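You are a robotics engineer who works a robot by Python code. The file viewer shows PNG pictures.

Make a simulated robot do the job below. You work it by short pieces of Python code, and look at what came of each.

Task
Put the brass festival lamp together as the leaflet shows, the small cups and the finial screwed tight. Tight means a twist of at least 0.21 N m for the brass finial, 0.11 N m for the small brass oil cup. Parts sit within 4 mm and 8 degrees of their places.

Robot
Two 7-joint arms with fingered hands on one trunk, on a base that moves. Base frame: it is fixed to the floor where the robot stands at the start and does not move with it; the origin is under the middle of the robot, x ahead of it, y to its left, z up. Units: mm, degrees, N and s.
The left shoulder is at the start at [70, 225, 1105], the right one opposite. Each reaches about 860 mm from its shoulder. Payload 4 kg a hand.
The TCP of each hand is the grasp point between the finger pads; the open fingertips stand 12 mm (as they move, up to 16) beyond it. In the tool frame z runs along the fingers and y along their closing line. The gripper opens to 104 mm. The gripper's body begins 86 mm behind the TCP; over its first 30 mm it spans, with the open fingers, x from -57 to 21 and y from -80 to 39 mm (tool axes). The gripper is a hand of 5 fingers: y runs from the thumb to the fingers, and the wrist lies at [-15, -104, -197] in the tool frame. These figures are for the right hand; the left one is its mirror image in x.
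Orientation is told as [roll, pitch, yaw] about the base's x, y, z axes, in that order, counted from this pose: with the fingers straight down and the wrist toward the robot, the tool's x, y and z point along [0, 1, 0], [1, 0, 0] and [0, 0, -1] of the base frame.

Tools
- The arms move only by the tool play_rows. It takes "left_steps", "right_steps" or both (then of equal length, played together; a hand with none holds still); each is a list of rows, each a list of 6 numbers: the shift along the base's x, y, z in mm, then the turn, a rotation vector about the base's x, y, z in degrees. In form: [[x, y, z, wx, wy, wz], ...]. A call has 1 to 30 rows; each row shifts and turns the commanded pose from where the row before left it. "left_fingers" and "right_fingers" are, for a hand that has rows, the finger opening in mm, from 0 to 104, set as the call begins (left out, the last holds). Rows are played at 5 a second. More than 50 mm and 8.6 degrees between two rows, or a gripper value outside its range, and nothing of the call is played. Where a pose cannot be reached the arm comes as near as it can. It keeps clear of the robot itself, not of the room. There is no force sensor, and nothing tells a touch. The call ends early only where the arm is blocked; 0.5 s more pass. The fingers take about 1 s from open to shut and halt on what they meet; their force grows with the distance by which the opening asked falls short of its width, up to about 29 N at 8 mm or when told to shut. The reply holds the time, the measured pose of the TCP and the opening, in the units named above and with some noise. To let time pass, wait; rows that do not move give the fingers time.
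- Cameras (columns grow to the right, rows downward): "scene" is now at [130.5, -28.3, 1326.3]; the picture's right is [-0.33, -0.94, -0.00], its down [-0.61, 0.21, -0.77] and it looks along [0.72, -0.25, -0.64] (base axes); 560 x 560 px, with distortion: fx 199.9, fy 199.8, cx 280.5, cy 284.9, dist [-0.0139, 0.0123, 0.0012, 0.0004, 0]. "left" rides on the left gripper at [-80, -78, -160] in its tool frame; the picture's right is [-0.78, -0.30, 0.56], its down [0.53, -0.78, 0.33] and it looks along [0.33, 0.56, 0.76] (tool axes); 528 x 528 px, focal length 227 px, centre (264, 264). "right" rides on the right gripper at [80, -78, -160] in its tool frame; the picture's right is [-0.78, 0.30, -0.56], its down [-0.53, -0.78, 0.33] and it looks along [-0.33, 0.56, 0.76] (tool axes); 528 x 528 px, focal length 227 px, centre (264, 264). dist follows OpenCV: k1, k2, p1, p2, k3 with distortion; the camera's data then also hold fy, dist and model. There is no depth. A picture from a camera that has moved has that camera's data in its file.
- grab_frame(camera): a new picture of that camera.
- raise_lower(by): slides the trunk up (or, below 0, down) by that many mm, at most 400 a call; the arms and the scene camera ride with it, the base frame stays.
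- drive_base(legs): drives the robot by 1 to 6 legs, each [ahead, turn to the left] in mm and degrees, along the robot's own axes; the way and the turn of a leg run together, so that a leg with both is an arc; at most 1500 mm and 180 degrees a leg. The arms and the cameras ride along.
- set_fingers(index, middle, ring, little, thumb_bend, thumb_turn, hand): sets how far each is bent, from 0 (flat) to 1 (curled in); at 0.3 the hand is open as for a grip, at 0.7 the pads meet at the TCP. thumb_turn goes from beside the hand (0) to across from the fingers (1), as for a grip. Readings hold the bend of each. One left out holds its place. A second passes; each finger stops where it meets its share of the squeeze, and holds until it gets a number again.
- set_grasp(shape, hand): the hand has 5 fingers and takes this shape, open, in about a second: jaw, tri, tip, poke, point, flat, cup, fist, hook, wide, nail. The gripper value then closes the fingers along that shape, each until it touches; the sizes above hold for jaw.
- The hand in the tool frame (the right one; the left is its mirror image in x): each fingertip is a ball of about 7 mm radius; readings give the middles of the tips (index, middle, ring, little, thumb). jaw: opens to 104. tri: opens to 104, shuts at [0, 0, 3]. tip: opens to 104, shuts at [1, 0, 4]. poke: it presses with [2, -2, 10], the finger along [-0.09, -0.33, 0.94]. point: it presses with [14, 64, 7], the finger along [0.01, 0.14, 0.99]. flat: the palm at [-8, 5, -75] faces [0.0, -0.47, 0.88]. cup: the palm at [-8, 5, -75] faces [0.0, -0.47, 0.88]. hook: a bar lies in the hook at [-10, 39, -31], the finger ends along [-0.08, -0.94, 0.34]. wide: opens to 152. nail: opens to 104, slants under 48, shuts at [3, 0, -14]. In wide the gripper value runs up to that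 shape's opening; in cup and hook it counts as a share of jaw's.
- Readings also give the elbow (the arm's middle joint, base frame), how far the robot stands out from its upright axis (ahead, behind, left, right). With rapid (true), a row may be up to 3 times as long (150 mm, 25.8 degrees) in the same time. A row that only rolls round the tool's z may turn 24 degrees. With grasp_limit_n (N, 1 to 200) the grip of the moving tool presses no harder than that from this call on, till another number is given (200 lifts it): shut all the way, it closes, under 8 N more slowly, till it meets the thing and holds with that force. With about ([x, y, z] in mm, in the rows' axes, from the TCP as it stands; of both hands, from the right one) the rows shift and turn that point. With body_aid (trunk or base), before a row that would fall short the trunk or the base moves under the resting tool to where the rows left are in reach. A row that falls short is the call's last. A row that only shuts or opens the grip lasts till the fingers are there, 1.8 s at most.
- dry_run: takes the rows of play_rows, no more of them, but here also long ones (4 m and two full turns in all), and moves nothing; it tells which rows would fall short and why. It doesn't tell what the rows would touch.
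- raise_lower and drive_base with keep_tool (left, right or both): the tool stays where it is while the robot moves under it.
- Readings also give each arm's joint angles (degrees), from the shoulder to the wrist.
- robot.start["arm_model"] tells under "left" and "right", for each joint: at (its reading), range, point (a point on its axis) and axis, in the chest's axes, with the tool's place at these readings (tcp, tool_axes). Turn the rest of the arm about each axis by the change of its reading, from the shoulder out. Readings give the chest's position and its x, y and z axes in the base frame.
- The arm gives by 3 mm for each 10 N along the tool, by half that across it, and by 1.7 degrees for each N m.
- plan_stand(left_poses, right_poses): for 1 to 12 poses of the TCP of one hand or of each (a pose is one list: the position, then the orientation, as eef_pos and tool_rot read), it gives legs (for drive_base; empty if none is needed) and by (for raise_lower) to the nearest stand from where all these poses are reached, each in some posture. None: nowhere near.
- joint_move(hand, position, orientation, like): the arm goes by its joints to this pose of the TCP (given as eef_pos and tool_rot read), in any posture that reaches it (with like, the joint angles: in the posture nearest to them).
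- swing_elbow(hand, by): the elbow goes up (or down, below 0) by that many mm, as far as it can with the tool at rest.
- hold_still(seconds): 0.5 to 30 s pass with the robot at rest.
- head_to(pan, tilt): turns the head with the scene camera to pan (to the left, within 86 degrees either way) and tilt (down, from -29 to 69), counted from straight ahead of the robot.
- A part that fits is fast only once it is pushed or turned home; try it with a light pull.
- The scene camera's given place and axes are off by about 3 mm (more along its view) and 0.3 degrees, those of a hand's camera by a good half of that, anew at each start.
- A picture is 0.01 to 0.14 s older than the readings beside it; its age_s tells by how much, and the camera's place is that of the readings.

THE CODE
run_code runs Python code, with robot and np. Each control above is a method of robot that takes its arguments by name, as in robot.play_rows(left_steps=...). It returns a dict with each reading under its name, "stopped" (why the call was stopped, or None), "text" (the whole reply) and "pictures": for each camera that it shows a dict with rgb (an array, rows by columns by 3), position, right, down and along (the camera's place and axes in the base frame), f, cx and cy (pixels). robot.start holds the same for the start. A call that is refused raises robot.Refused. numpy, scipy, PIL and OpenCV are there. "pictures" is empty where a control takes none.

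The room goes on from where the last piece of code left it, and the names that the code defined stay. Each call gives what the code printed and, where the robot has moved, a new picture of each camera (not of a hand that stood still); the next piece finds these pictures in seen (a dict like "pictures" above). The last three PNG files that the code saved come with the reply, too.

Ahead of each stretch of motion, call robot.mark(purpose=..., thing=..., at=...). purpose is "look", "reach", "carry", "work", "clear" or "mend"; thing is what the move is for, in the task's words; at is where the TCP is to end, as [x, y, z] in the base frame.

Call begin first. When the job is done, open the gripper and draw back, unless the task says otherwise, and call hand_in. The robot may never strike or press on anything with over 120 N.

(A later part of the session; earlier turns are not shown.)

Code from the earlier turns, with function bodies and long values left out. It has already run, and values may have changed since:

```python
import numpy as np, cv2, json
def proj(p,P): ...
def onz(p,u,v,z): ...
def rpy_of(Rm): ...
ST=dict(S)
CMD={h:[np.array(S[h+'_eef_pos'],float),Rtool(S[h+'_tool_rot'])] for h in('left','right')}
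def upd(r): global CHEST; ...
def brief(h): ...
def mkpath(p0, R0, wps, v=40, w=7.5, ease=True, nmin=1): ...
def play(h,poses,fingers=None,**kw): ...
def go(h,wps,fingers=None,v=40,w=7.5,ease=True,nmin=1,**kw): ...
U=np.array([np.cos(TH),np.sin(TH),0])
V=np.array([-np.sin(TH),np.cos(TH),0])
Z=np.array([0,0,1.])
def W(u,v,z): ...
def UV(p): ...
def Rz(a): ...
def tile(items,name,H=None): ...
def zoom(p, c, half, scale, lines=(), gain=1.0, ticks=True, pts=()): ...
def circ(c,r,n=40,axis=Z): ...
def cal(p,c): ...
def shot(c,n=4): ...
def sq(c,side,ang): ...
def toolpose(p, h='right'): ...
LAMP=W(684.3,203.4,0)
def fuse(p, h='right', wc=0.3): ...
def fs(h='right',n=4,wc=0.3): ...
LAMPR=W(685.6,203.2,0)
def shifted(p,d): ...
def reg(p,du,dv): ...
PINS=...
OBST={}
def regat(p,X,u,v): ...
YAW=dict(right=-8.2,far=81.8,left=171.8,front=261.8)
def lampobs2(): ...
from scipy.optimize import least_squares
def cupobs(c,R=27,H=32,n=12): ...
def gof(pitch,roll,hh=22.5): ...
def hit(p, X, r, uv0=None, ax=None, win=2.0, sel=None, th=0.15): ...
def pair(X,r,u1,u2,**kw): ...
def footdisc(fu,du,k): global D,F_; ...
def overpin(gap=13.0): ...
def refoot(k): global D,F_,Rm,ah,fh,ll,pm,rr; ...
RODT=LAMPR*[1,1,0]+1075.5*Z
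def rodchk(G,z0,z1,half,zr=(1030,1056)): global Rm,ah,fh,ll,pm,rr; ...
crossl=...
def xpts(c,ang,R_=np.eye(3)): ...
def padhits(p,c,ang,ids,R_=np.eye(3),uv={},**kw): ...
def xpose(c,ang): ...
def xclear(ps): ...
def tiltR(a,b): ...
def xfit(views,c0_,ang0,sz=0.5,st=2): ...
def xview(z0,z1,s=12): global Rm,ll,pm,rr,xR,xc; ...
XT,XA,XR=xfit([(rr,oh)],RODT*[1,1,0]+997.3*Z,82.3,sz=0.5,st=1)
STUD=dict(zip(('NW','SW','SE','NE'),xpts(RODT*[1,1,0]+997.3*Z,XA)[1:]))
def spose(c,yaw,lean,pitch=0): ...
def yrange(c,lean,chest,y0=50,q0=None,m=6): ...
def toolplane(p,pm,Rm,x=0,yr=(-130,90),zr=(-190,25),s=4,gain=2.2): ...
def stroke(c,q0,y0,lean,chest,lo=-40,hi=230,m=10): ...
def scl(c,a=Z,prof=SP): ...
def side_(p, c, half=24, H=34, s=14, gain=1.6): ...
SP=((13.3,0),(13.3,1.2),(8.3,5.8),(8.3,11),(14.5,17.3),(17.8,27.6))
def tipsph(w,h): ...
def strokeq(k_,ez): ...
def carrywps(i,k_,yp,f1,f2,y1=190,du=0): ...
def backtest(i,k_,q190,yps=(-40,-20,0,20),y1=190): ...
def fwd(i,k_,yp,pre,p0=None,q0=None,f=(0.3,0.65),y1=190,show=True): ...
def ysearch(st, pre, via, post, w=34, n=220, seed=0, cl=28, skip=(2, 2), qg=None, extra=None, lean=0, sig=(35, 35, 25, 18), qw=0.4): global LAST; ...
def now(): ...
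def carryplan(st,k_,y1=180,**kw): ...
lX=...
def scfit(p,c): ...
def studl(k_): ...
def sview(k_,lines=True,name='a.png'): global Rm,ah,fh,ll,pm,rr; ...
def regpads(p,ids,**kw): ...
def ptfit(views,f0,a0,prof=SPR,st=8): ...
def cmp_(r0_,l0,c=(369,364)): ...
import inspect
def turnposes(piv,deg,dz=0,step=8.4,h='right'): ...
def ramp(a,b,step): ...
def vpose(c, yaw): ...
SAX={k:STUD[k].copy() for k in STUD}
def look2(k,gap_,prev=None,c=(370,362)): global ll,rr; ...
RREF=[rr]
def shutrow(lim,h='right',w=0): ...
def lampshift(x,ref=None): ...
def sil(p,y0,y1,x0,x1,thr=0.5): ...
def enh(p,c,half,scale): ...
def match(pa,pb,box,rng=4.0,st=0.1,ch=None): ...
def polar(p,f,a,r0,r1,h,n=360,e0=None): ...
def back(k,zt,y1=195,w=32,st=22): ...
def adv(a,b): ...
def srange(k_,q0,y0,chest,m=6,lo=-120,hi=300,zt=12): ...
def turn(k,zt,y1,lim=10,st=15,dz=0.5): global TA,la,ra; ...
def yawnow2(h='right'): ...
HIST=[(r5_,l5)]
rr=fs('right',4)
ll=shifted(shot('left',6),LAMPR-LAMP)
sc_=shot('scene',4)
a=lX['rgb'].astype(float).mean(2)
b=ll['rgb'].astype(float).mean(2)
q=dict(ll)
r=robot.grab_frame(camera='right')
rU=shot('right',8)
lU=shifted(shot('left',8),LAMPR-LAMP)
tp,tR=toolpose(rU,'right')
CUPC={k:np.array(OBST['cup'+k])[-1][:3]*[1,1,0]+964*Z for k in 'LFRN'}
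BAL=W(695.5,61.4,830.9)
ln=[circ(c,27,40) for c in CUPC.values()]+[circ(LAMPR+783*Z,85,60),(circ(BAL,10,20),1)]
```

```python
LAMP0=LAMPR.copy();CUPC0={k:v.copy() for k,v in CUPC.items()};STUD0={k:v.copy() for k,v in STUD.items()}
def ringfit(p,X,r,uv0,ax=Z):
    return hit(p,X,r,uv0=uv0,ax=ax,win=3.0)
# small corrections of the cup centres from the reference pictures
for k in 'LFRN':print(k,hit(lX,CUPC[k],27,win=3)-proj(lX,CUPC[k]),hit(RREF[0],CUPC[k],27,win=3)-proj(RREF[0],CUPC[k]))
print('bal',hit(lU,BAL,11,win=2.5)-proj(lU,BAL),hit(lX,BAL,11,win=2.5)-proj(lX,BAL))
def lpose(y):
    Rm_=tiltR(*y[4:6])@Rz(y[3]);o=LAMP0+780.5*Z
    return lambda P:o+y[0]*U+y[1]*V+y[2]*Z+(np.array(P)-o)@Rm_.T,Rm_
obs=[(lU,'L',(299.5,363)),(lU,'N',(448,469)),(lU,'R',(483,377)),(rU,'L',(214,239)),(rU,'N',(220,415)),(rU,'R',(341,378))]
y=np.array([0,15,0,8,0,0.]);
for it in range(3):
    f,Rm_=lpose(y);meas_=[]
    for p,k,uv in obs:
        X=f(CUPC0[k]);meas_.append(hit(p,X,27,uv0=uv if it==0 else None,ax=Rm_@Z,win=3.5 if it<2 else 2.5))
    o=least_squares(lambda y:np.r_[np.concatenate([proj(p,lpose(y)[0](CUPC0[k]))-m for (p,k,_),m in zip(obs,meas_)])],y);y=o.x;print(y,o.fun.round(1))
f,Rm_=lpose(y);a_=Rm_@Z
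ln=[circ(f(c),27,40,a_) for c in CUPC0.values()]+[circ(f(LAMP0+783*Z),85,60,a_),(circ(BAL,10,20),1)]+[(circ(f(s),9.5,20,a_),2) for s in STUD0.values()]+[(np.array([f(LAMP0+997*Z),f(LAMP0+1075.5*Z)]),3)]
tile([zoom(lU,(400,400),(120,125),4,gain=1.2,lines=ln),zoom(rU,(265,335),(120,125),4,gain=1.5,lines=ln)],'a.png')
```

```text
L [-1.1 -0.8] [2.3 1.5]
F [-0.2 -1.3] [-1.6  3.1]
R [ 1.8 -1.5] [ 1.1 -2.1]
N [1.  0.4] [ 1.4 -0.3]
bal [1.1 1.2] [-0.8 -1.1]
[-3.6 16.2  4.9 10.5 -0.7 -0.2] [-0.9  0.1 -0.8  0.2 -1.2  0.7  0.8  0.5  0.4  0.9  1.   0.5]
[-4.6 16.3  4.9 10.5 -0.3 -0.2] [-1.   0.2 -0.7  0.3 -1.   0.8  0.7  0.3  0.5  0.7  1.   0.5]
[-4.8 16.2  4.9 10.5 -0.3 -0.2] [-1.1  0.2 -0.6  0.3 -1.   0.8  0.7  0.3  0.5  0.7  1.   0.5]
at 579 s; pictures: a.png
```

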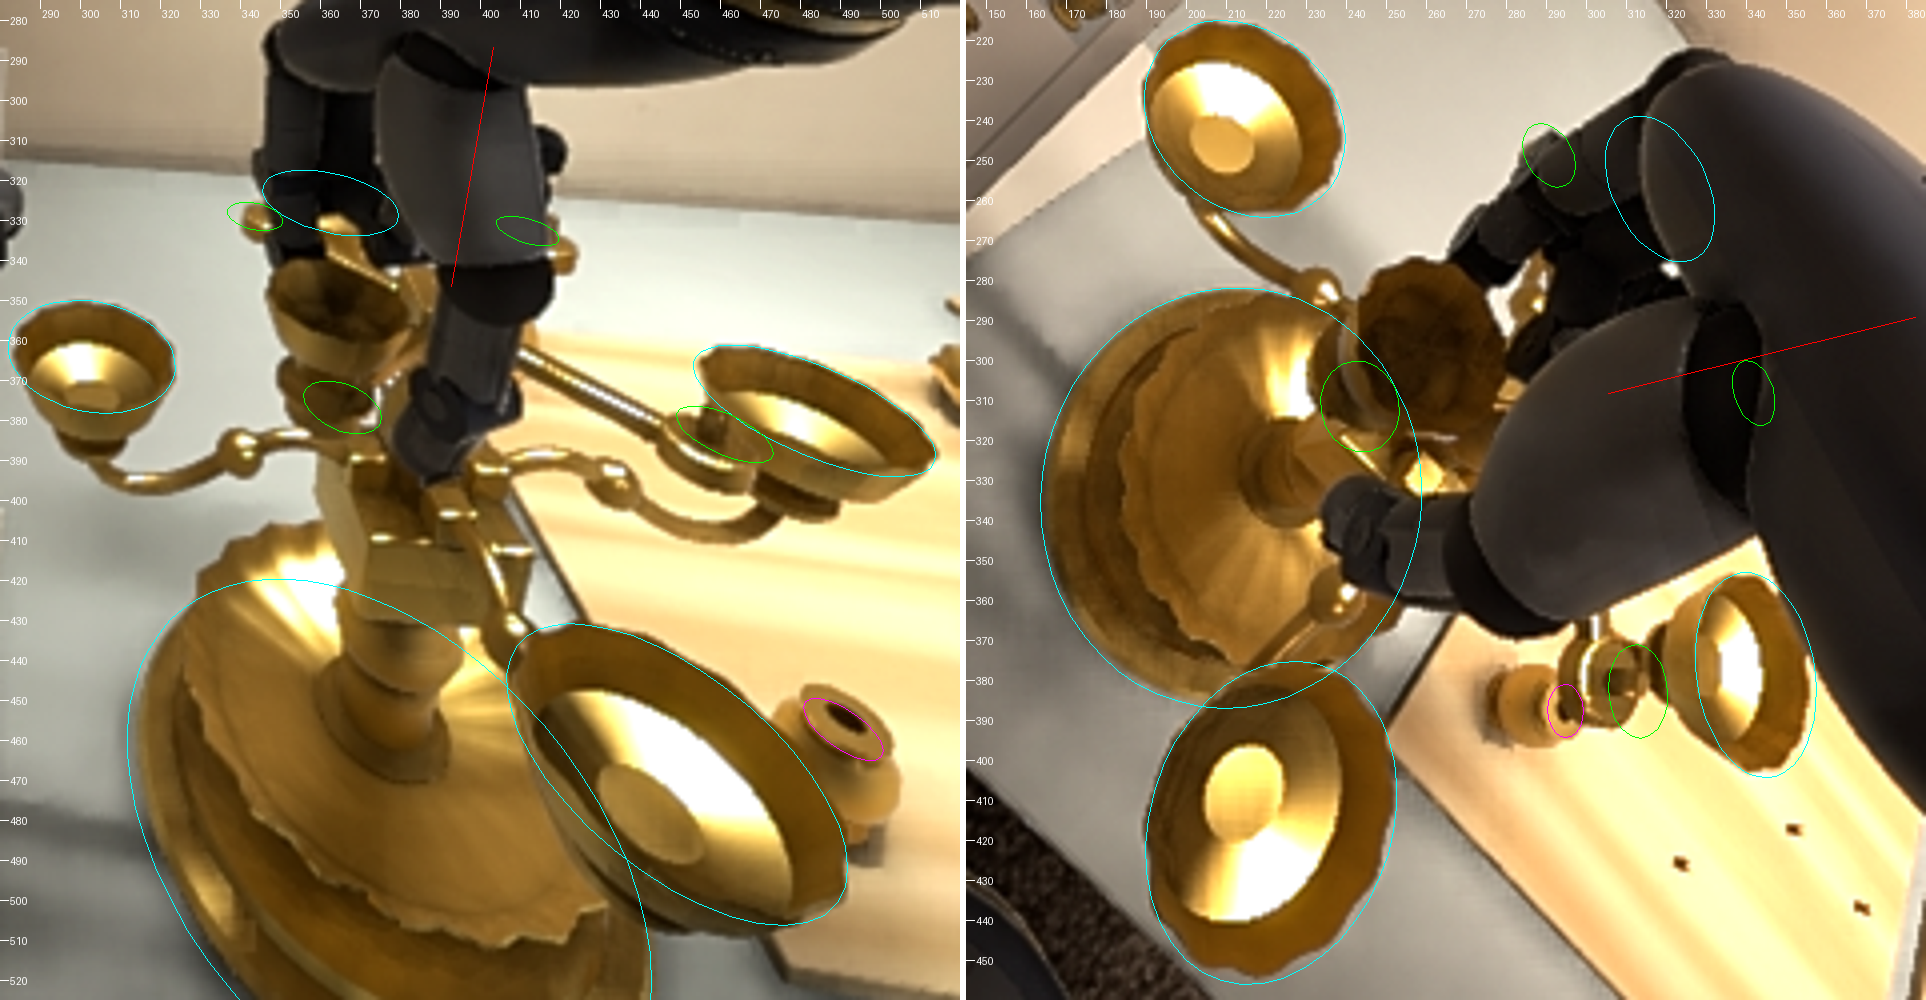

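```python
tile([zoom(lU,(364,364),(22,26),14,gain=1.9),zoom(rU,(255,298),(30,26),14,gain=2.2)],'a.png')
tile([enh(lU,(362,372),(15,15),16),enh(HIST[2][1],(369,368),(15,15),16),enh(HIST[-1][1],(369,380),(18,15),16)],'b.png')
print(np.arange(360,386)*1.0);print(sil(lU,360,386,341,360))
print(np.arange(356,379)*1.0);print(sil(HIST[2][1],356,379,350,368))
```

```text
[360. 361. 362. 363. 364. 365. 366. 367. 368. 369. 370. 371. 372. 373. 374. 375. 376. 377. 378. 379. 380. 381. 382. 383. 384. 385.]
[350.4 351.2 352.2 352.4 351.2 350.3 349.6 349.4 349.3 349.3 349.3 349.5 350.2 350.9 351.4 351.4 351.4 351.5 352.1 352.5 353.3 353.7 348.2 346.8 343.5 344. ]
[356. 357. 358. 359. 360. 361. 362. 363. 364. 365. 366. 367. 368. 369. 370. 371. 372. 373. 374. 375. 376. 377. 378.]
[356.6 357.  357.4 358.4 359.2 358.9 358.2 357.7 357.4 357.4 357.4 357.9 358.3 359.1 359.7 359.8 359.8 359.9 360.2 360.8 361.5 364.  354.1]
at 579 s; pictures: a.png, b.png
```

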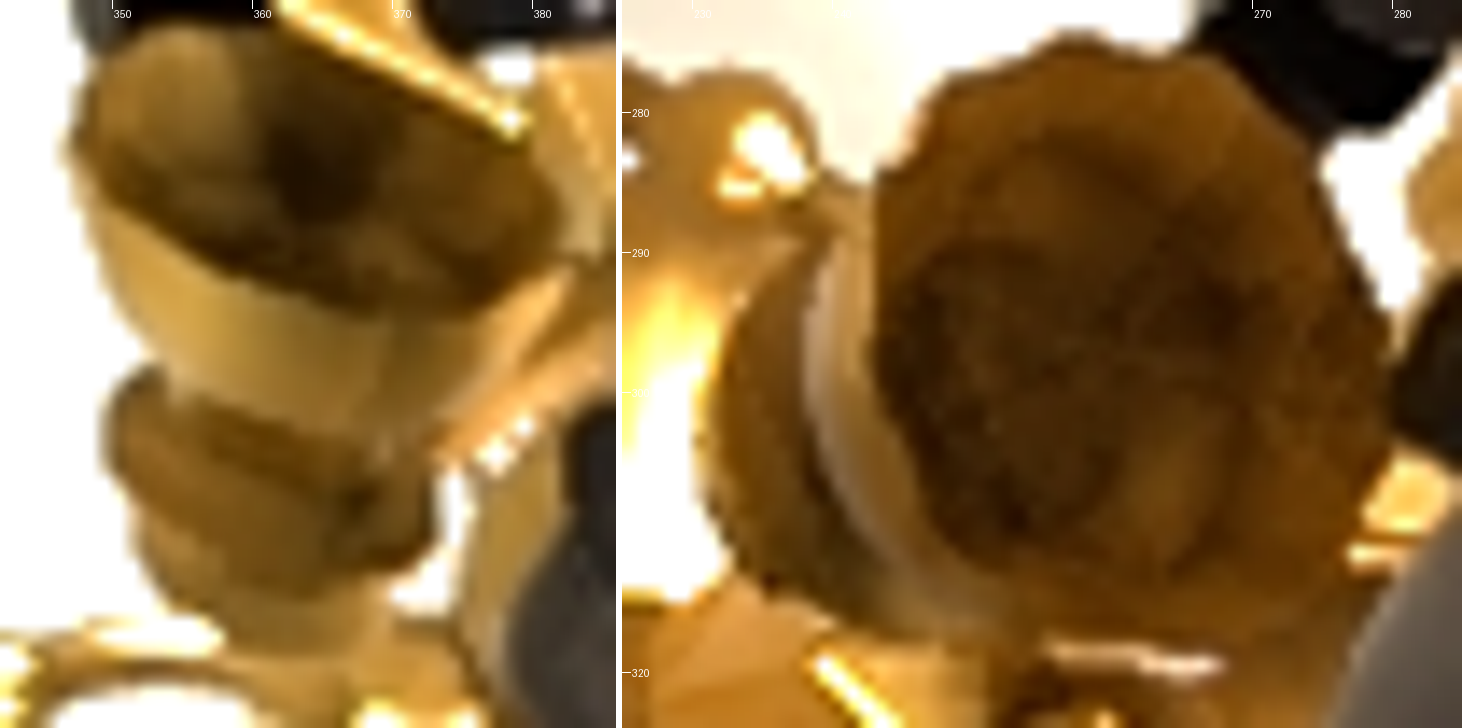

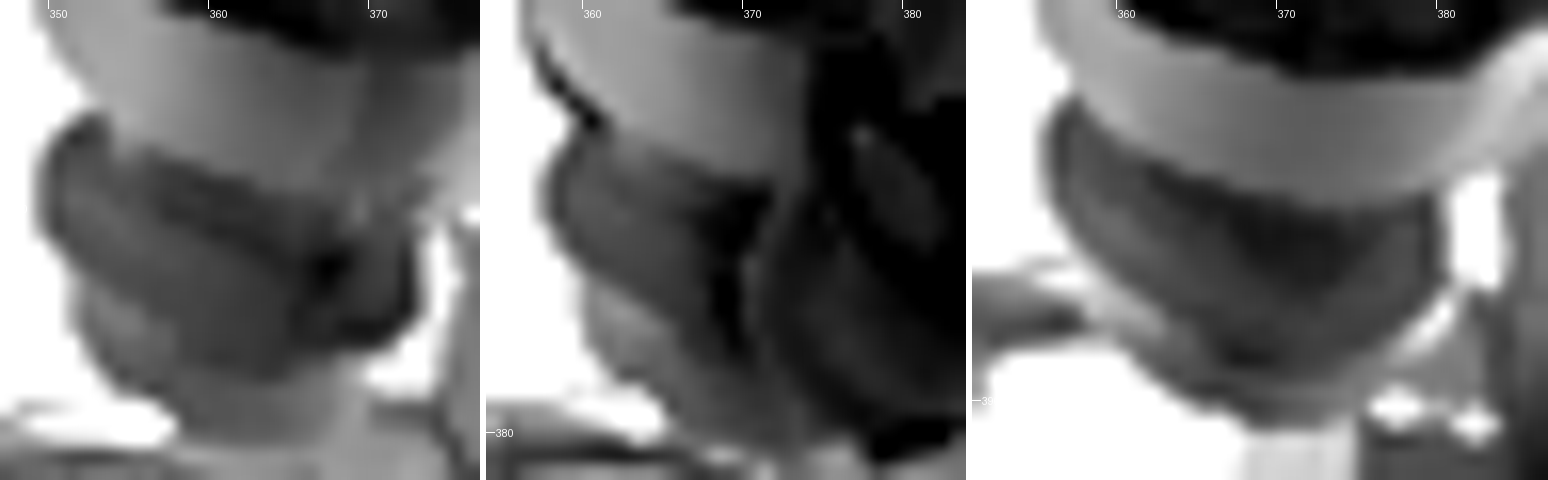

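```python
lUc=reg(lU,1.1+0.0,1.2)
lUc=reg(lU,1.9,2.3)   # same baluster offset as in the reference picture lX
cupc=STUD0['NW']+(1.7+27.6)*Z
u_r=hit(rU,f(cupc),17.8,uv0=(261,296.5),win=2.5);u_l=hit(lUc,f(cupc),17.8,uv0=(364.5,351),win=2.5)
Xr=onz(rU,*u_r,cupc[2]);Xl=onz(lUc,*u_l,cupc[2]);print(UV(Xr),UV(Xl),'tcp',UV(tp))
sw=STUD0['SW'];u_r=hit(rU,f(sw),9.3,uv0=(305,380),win=2.5);u_l=hit(lUc,f(sw),9.3,uv0=(455.5,386),win=2.5)
Sr=onz(rU,*u_r,sw[2]);Sl=onz(lUc,*u_l,sw[2]);print(UV(Sr),UV(Sl))
A_=UV(Xr)[:2];B_=(UV(Sr)[:2]+UV(Sl)[:2])/2;d_=A_-B_;print(np.linalg.norm(d_),np.degrees(np.arctan2(d_[1],d_[0])))
cen=(A_+B_)/2+np.array([d_[1],-d_[0]])/2;print('rod',cen)
ln=scl(Xr-27.6*Z,Z,((11.5,1),SP[4],SP[5]))+[(circ(Sr,9.3,20),1),(circ(Sr+9.7*Z,2.5,20),1),(circ(W(*cen,1075),3,10),3)]
tile([zoom(lUc,(410,360),(70,50),7,gain=1.4,lines=ln),zoom(rU,(285,335),(60,65),7,gain=1.7,lines=ln)],'a.png')
```

```text
[ 638.6  266.8 1019.6] [ 646.1  265.7 1019.6] tcp [ 641.4  258.1 1001.7]
[633.7 174.1 990.3] [640.3 170.5 990.3]
94.53010971798321 89.0291633339657
rod [685.  218.8]
at 579 s; pictures: a.png
```

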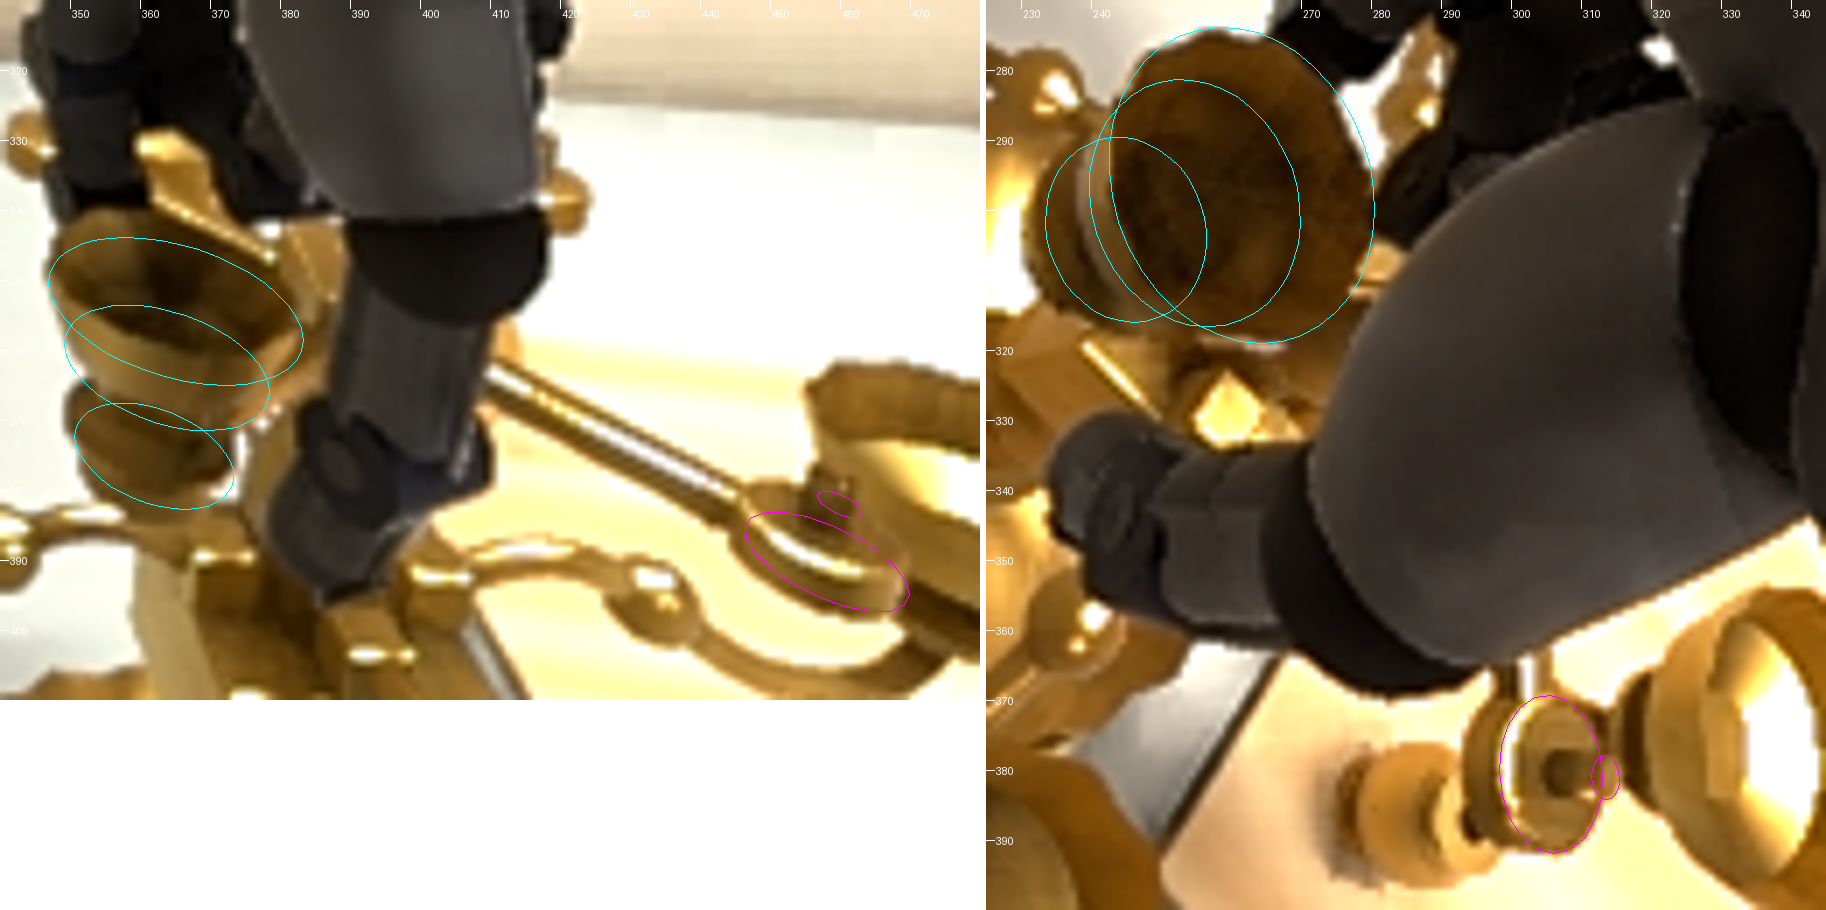

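```python
def tri2(obs):
    def r_(X):return np.concatenate([proj(p,X)-np.array(q) for p,q in obs])
    o=least_squares(r_,LAMPR+990*Z);return o.x,o.fun.round(1)
for nm,a,b in (('rim',(364.3,350.8),(260.8,296.8)),('SW stud top',(457.3,377.8),(307.5,380.5)),('cupL',(299.5,363.5),(214,239.5))):
    X,e=tri2([(lUc,a),(rU,b)]);print(nm,UV(X),e)
print(UV(rU['position']),UV(lUc['position']),UV(lX['position']))
for i in range(3):
    p=robot.grab_frame(camera='right')['pictures']['right'];print({k:v for k,v in p.items() if k in('position','age_s')},toolpose(cal(p,'right'),'right')[0])
tile([zoom(lU,(457,385),(16,16),20,gain=1.4),zoom(lX,(470,387),(16,16),20,gain=1.4),zoom(rU,(304,380),(16,16),20,gain=1.7)],'a.png')
```

```text
rim [ 630.9  270.1 1028.3] [ 0. -0. -0. -0.]
SW stud top [ 624.8  185.8 1009.7] [-2.3  1.4  1.9  1.3]
cupL [672.  329.9 972.7] [ 2.9  1.2 -0.8 -2.3]
[ 540.6  310.7 1162.1] [ 415.9  341.5 1171.2] [ 417.1  342.5 1170.4]
{'position': array([ 593.6,  193.4, 1160.9]), 'age_s': 0.029} [ 680.7  121.5 1001.7]
{'position': array([ 593.6,  193.4, 1160.9]), 'age_s': 0.029} [ 680.7  121.5 1001.7]
{'position': array([ 593.6,  193.4, 1160.9]), 'age_s': 0.029} [ 680.7  121.5 1001.7]
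at 579 s; pictures: a.png
```

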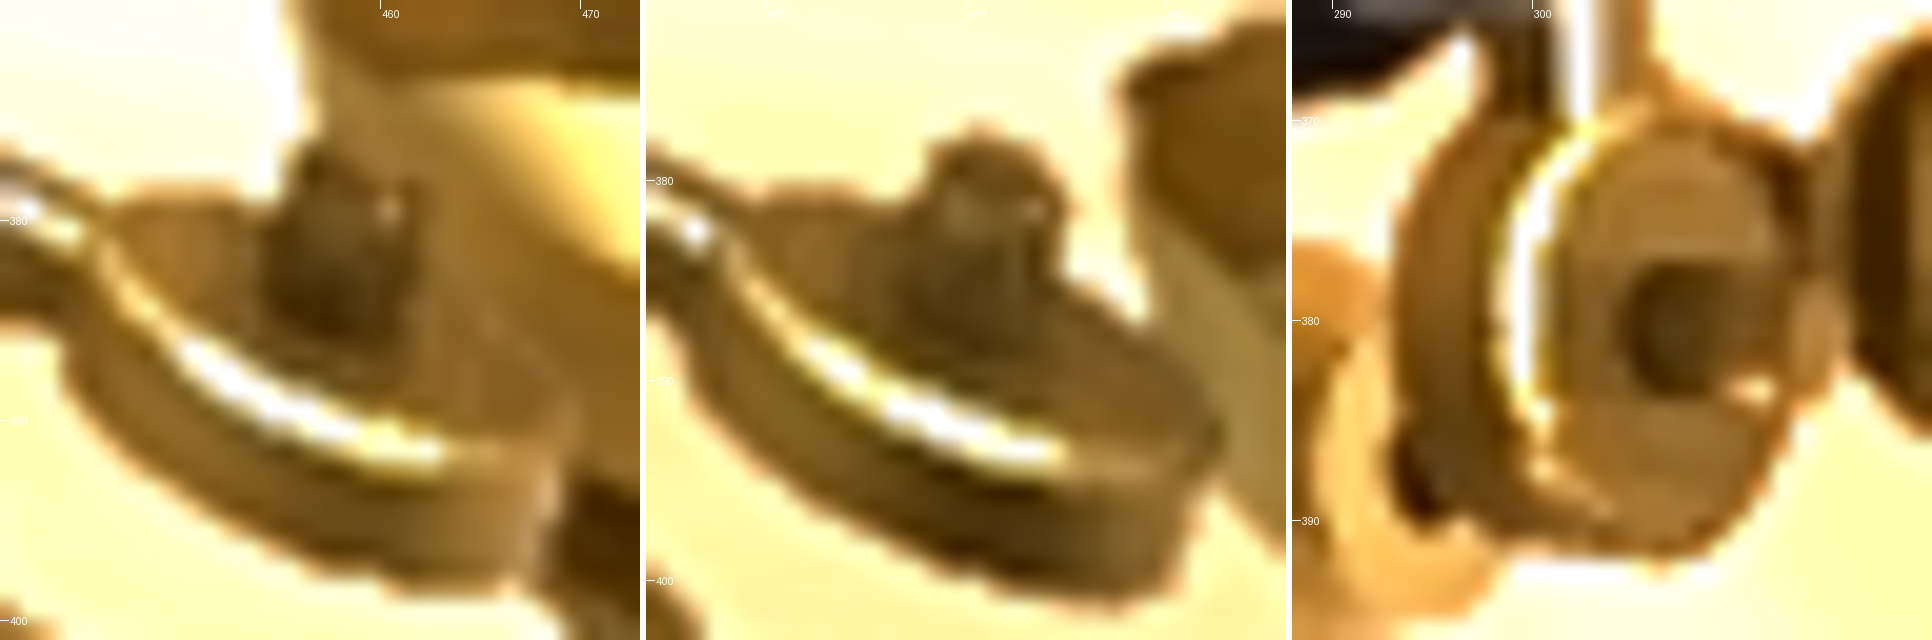

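```python
c=W(641.5,266,1005)
robot.mark(purpose='mend',thing='small brass oil cup',at=c.round().tolist())
go('right',[vpose(c,40)],44,v=6,w=6)
upd(robot.hold_still(seconds=1.0));brief('right');print(ST['right_fingertips'],ST['chest position'])
rU=fs('right',8);lU=shifted(shot('left',8),LAMPR-LAMP)
print('bal',hit(lU,BAL,11,win=2.5)-proj(lU,BAL),hit(lX,BAL,11,win=2.5)-proj(lX,BAL),hit(rU,BAL,11,win=2.5)-proj(rU,BAL))
ln=scl(W(641.5,266,992),Z,((11.5,1),SP[4],SP[5]))+[(circ(Sr,9.3,20),1),(circ(Sr+9.7*Z,2.5,20),1),(circ(W(*cen,1075),3,10),3),(circ(BAL,11,20),1)]+[circ(f(c),27,40) for c in CUPC0.values()]
tile([zoom(lU,(400,400),(120,125),4,gain=1.2,lines=ln),zoom(rU,(265,335),(120,125),4,gain=1.5,lines=ln)],'a.png')
```

```text
right t 580.2 pos [681.7, 129.8, 1005.7] rot [0.0, -0.1, 28.0] w 42.1 q [65.3, 21.9, -87.9, 111.0, 29.3, -85.9, 82.2] err [-0.6  0.6  0.7] [ 0.  -0.1 -0.2] stopped None
right t 581.2 pos [682.5, 130.5, 1004.5] rot [0.0, 0.0, 28.0] w 42.1 q [65.2, 21.9, -87.9, 111.0, 29.3, -86.0, 82.3] err [ 0.2  1.3 -0.5] [ 0.   0.  -0.2] stopped None
[[-0.1, 28.6, 3.4], [-7.9, -4.3, -47.3], [-24.7, -7.1, -55.8], [-36.0, -7.6, -62.8], [-0.2, -29.7, 3.4]] [233.0, -49.3, 1333.2]
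bal [ 0.4 -0.2] [-0.8 -1.1] [-0.5 -0.9]
at 581 s; pictures: scene, right, a.png
```

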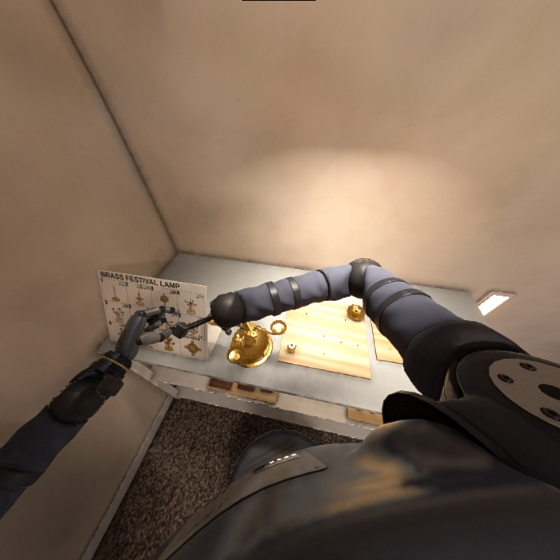

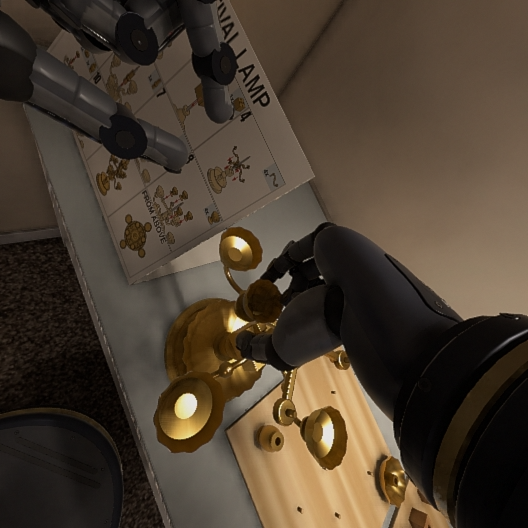

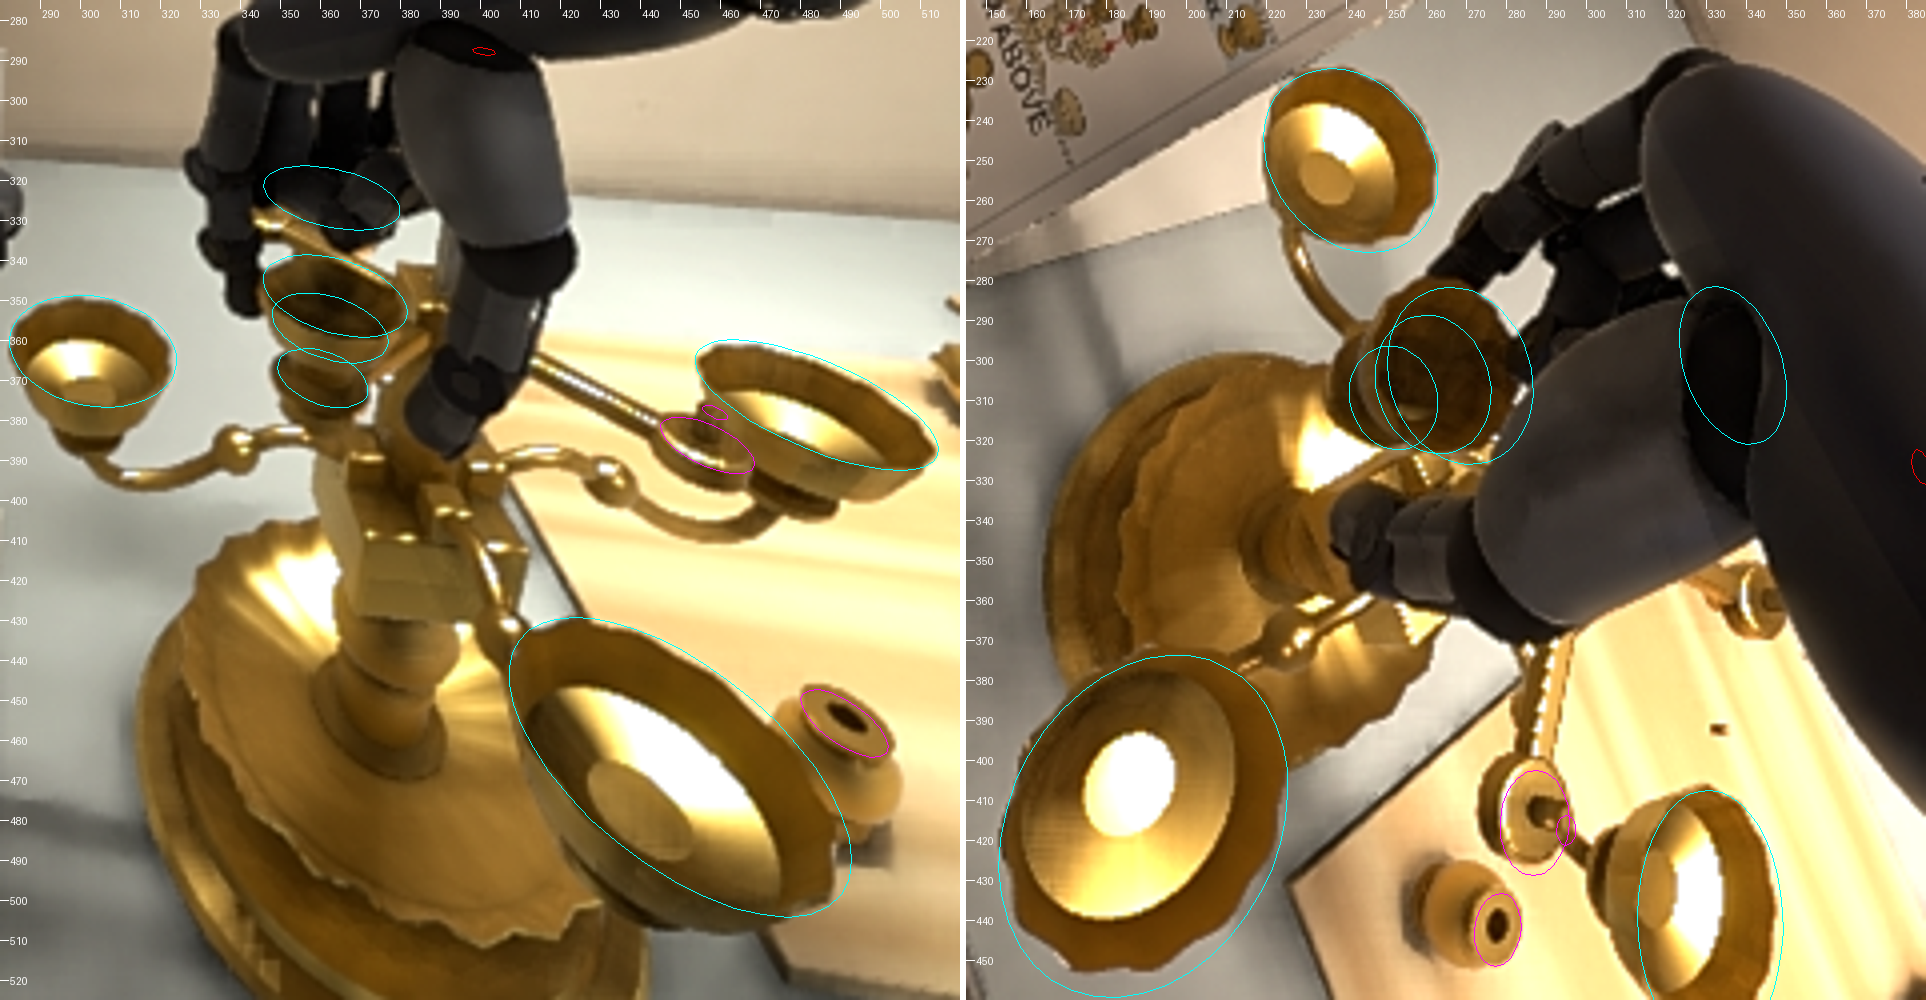

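```python
u_r=hit(rU,W(641,269,1019.6),17.8,uv0=(264.5,302),win=2.5);Xr=onz(rU,*u_r,1019.6);print(UV(Xr))
SAX['NW']=Xr*[1,1,0]+990.3*Z
p0=CMD['right'][0].copy();c=SAX['NW']+25.2*Z
ys=ramp(40,220,20)
ps=mkpath(*CMD['right'],[vpose(SAX['NW']+17*Z,48)],v=5,w=8.3,ease=False)
ys=ramp(48,222,20);ps+=[vpose(SAX['NW']+(17+8.2*min(1,(y-48)/100))*Z,y) for y in ys]
robot.mark(purpose='reach',thing='small brass oil cup',at=c.round().tolist())
play('right',ps);brief('right')
rU=fs('right',8);lU=shifted(shot('left',8),LAMPR-LAMP)
print('bal',hit(lU,BAL,11,win=2.5)-proj(lU,BAL),hit(rU,BAL,11,win=2.5)-proj(rU,BAL))
ln=scl(SAX['NW']+1.7*Z,Z,((11.5,1),SP[4],SP[5]))+[(circ(Sr,9.3,20),1),(circ(Sr+9.7*Z,2.5,20),1),(circ(W(*cen,1075),3,10),3),(circ(BAL,11,20),1)]+[circ(f(c),27,40) for c in CUPC0.values()]
tile([zoom(rU,(160,310),(160,140),5,gain=1.5,lines=ln)],'a.png')
```

```text
[ 639.5  269.5 1019.6]
right t 584.0 pos [680.6, 133.6, 1015.9] rot [-0.3, -0.1, -150.0] w 42.2 q [79.5, -1.6, -95.5, 52.4, 111.6, -105.4, -133.1] err [-0.5  0.6  0.4] [ 0.2  0.2 -0.2] stopped None
bal [ 0.5 -0.3] [-1.2  0.5]
at 584 s; pictures: scene, right, a.png
```

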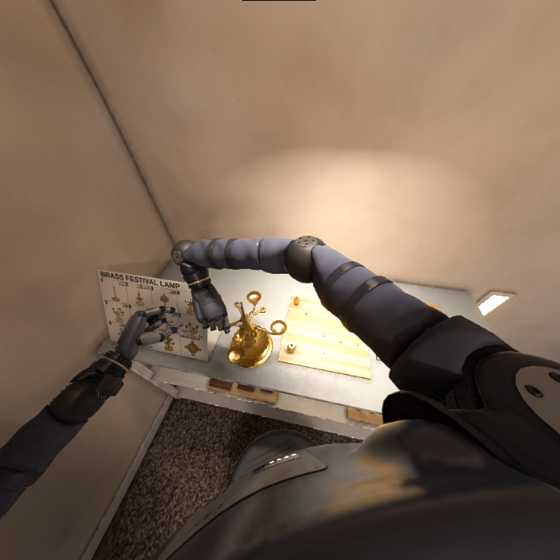

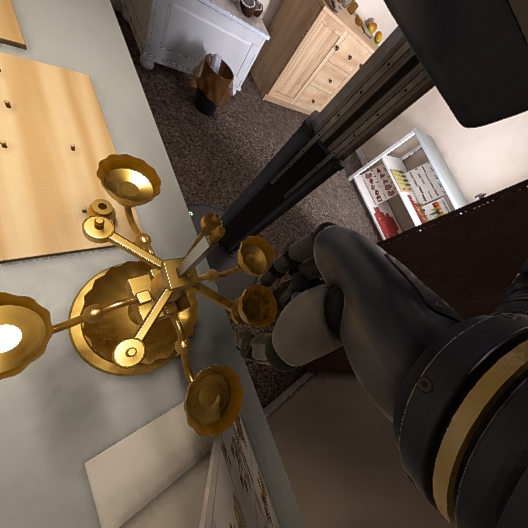

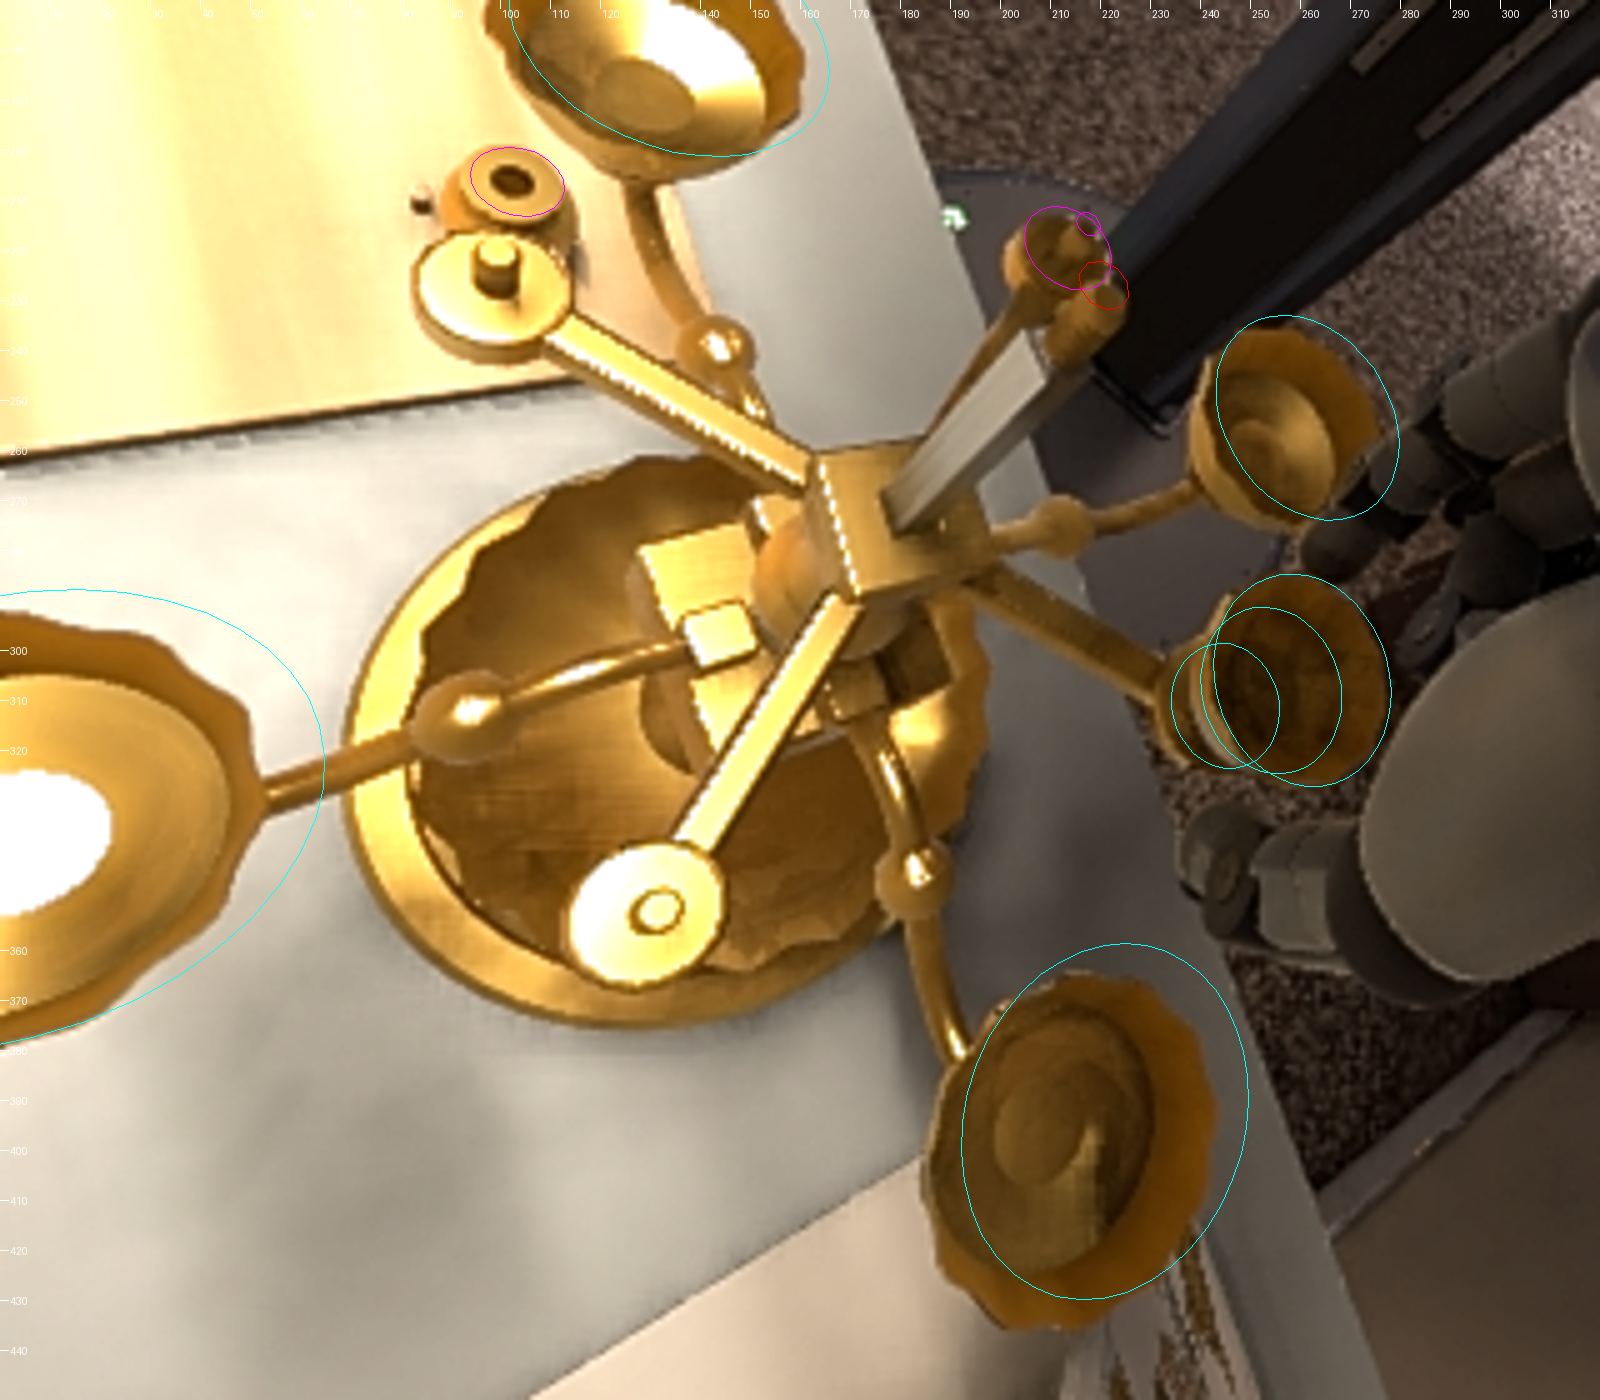

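```python
def crossfit(p,uvs,c0,a0):
    ang={'NW':135-90,'SW':135,'SE':225,'NE':315}
    def pos(y,k):return c0*[1,1,0]+y[0]*U+y[1]*V+Rz(a0+y[2]+ang[k]-11.8)@np.array([66.5,0,0])+990.3*Z
    ob={k:hit(p,pos(np.zeros(3),k),9.3,uv0=uv,win=2.0) for k,uv in uvs.items()}
    o=least_squares(lambda y:np.concatenate([proj(p,pos(y,k))-q for k,q in ob.items()]),np.zeros(3))
    print('res',o.fun.round(1),'centre',UV(c0*[1,1,0]+o.x[0]*U+o.x[1]*V),'ang',a0+o.x[2]);return {k:pos(o.x,k) for k in ang},c0*[1,1,0]+o.x[0]*U+o.x[1]*V,a0+o.x[2]
St,Lc,Xa=crossfit(rU,{'SE':(98.3,227),'NE':(129,353),'SW':(211,220.5)},W(685,219,0),88)
print({k:UV(v) for k,v in St.items()})
print('rod tip',UV(onz(rU,220.3,229.8,1075.5)))
u_r=hit(rU,SAX['NW']+29.3*Z,17.8,win=2.5);print('cup',UV(onz(rU,*u_r,1019.6)))
for k,uv in dict(L=(213,400),R=(128,178),N=(258,254)).items():
    print(k,UV(onz(rU,*hit(rU,f(CUPC0[k])*[1,1,0]+964*Z,27,uv0=uv,win=3),964)))
ln=[(circ(s,9.3,20),1) for s in St.values()]+[(circ(s+9.7*Z,2.5,20),1) for s in St.values()]+[(circ(Lc+1075.5*Z,2.5,10),3),(circ(BAL,11,20),1),sq(Lc+997.3*Z,23.7,Xa),circ(Lc+783*Z,85,60)]+scl(St['NW']+1.7*Z,Z,((11.5,1),SP[4],SP[5]))
tile([zoom(rU,(180,295),(105,95),5,gain=1.3,lines=ln),zoom(lU,(405,350),(80,75),5,gain=1.3,lines=ln)],'a.png')
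```

```text
res [-0.5 -0.8  0.2  0.8  1.  -0.4] centre [684.1 219.9   0. ] ang 86.77762096120232
{'NW': array([639.8, 269.5, 990.3]), 'SW': array([634.5, 175.6, 990.3]), 'SE': array([728.4, 170.3, 990.3]), 'NE': array([733.7, 264.2, 990.3])}
rod tip [ 686.4  220.5 1075.5]
cup [ 639.9  269.  1019.6]
L [681.5 329.8 964. ]
R [687.2 108.9 964. ]
N [574.2 214.8 964. ]
at 584 s; pictures: a.png
```

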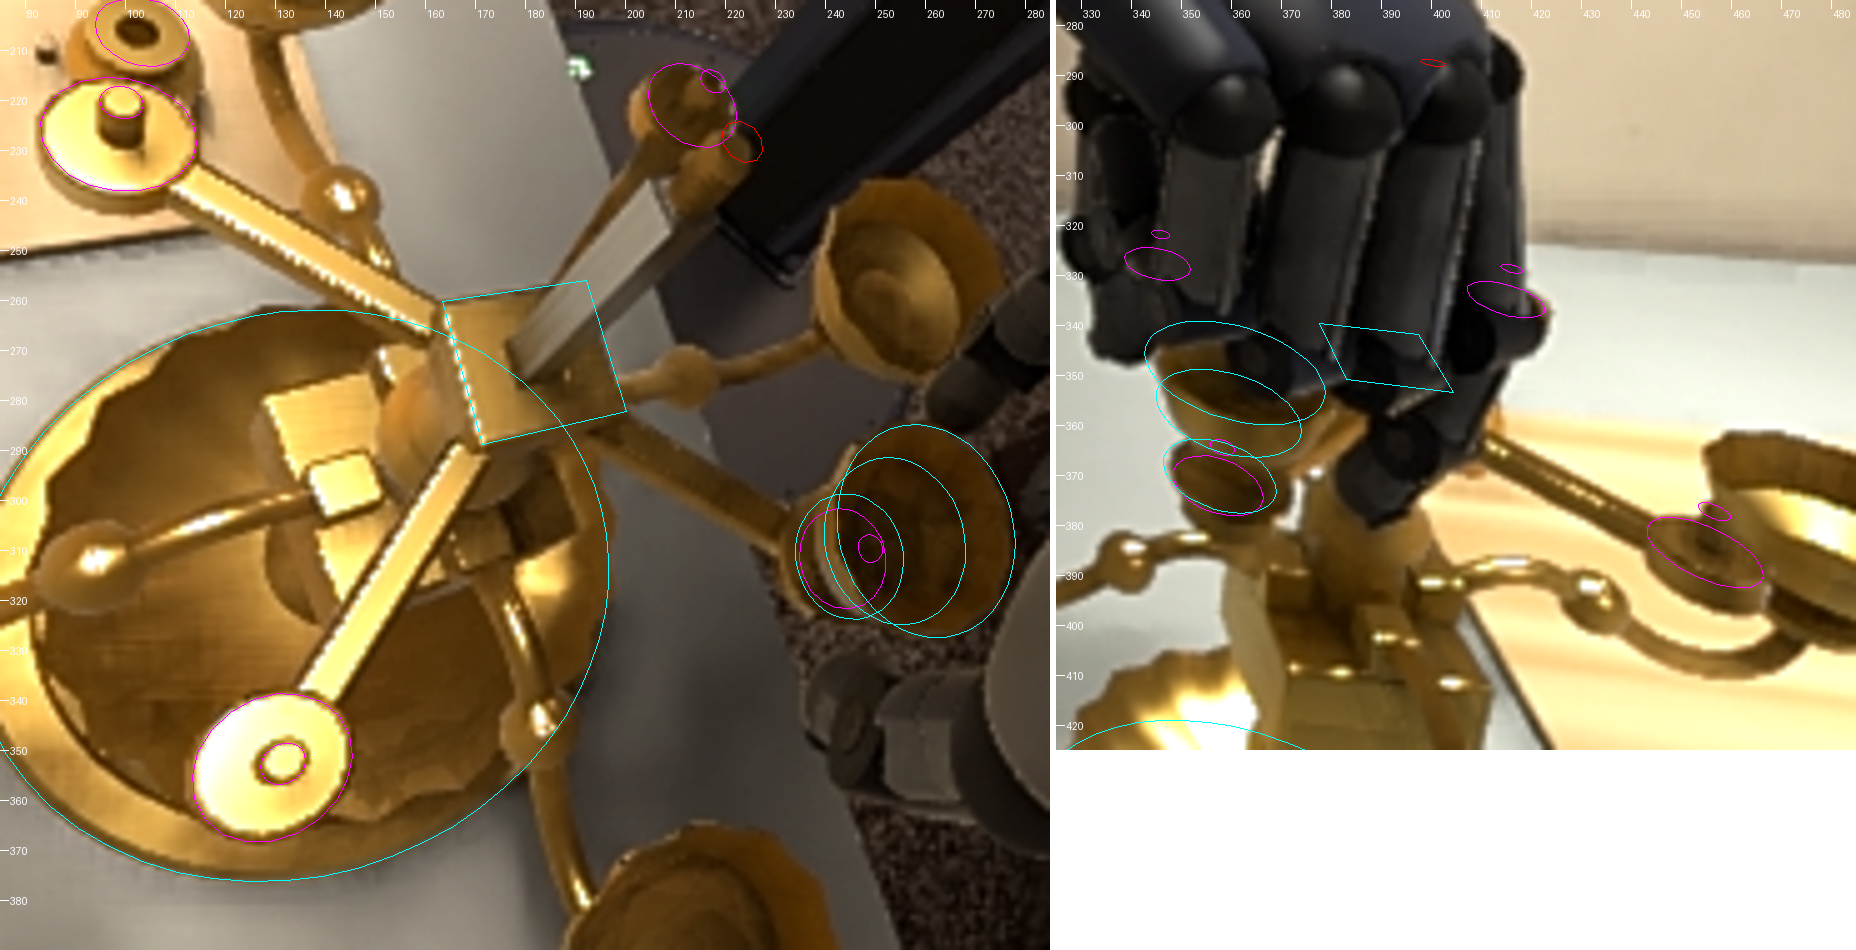

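```python
def setlamp(c,xa,hub,st=None):
    global LAMPR,LAMP,RODT,XA
    d=(c-LAMPR)*[1,1,0];old=LAMPR.copy();dh=hub-YAW['right'];dx=xa-XA
    for k in OBST:
        if k.startswith('cup') or k in('tube','cross') or k.startswith('on'):
            a=np.array(OBST[k]);a[:,:3]=c*[1,1,0]+(a[:,:3]-old)@Rz(dh if k.startswith('cup') else dx).T;OBST[k]=list(a)
    for k in YAW:YAW[k]+=dh
    LAMPR=LAMPR+d;LAMP=LAMP+d;RODT=RODT+d;XA=xa
    for k,a in {'NW':45,'SW':135,'SE':225,'NE':315}.items():STUD[k]=LAMPR+Rz(XA+a-11.8)@np.array([66.5,0,0])+990.3*Z;SAX[k]=STUD[k].copy()
setlamp(W(684.3,219.7,0),86.8,1.5);print({k:UV(v) for k,v in STUD.items()})
SAX['NW']=W(639.9,269.1,990.3)
c=SAX['NW']+25.2*Z
robot.mark(purpose='reach',thing='small brass oil cup',at=c.round().tolist())
go('right',[vpose(c+27*Z,222)],v=14)
upd(robot.set_grasp(shape='tri',hand='right'));print(ST['right_fingertips'],ST['right_bend'],ST['right_width'])
play('right',[vpose(c+27*Z,222)],52);print(ST['right_fingertips'],ST['right_bend'],ST['right_width'])
rU=fs('right',4);lU=shifted(shot('left',4),LAMPR-LAMP)
tile([zoom(rU,(265,300),(70,70),6,gain=1.6),zoom(lU,(370,330),(70,70),6,gain=1.6)],'a.png')
```

```text
{'NW': array([640. , 269.3, 990.3]), 'SW': array([634.7, 175.4, 990.3]), 'SE': array([728.6, 170.1, 990.3]), 'NE': array([733.9, 264. , 990.3])}
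right t 584.7 pos [680.7, 134.5, 1042.6] rot [-0.1, 0.0, -149.9] w 42.2 q [81.6, -0.8, -93.6, 54.4, 112.6, -107.4, -130.8] err [-0.7  1.9  0.1] [ 0.1  0.1 -0.1] stopped None
[[8.1, 58.6, 3.0], [-8.2, 54.9, 4.0], [-24.7, -7.1, -55.8], [-36.0, -7.6, -62.8], [0.4, -58.1, 0.8]] [0.3, 0.33, 0.95, 0.96, 0.35, 0.98] 93.8
[[9.1, 34.0, 4.1], [-8.6, 33.1, 4.0], [-24.4, -6.7, -55.0], [-36.2, -7.9, -60.5], [0.0, -33.2, 3.0]] [0.5, 0.5, 0.95, 0.96, 0.5, 1.0] 51.4
at 587 s; pictures: scene, right, a.png
```

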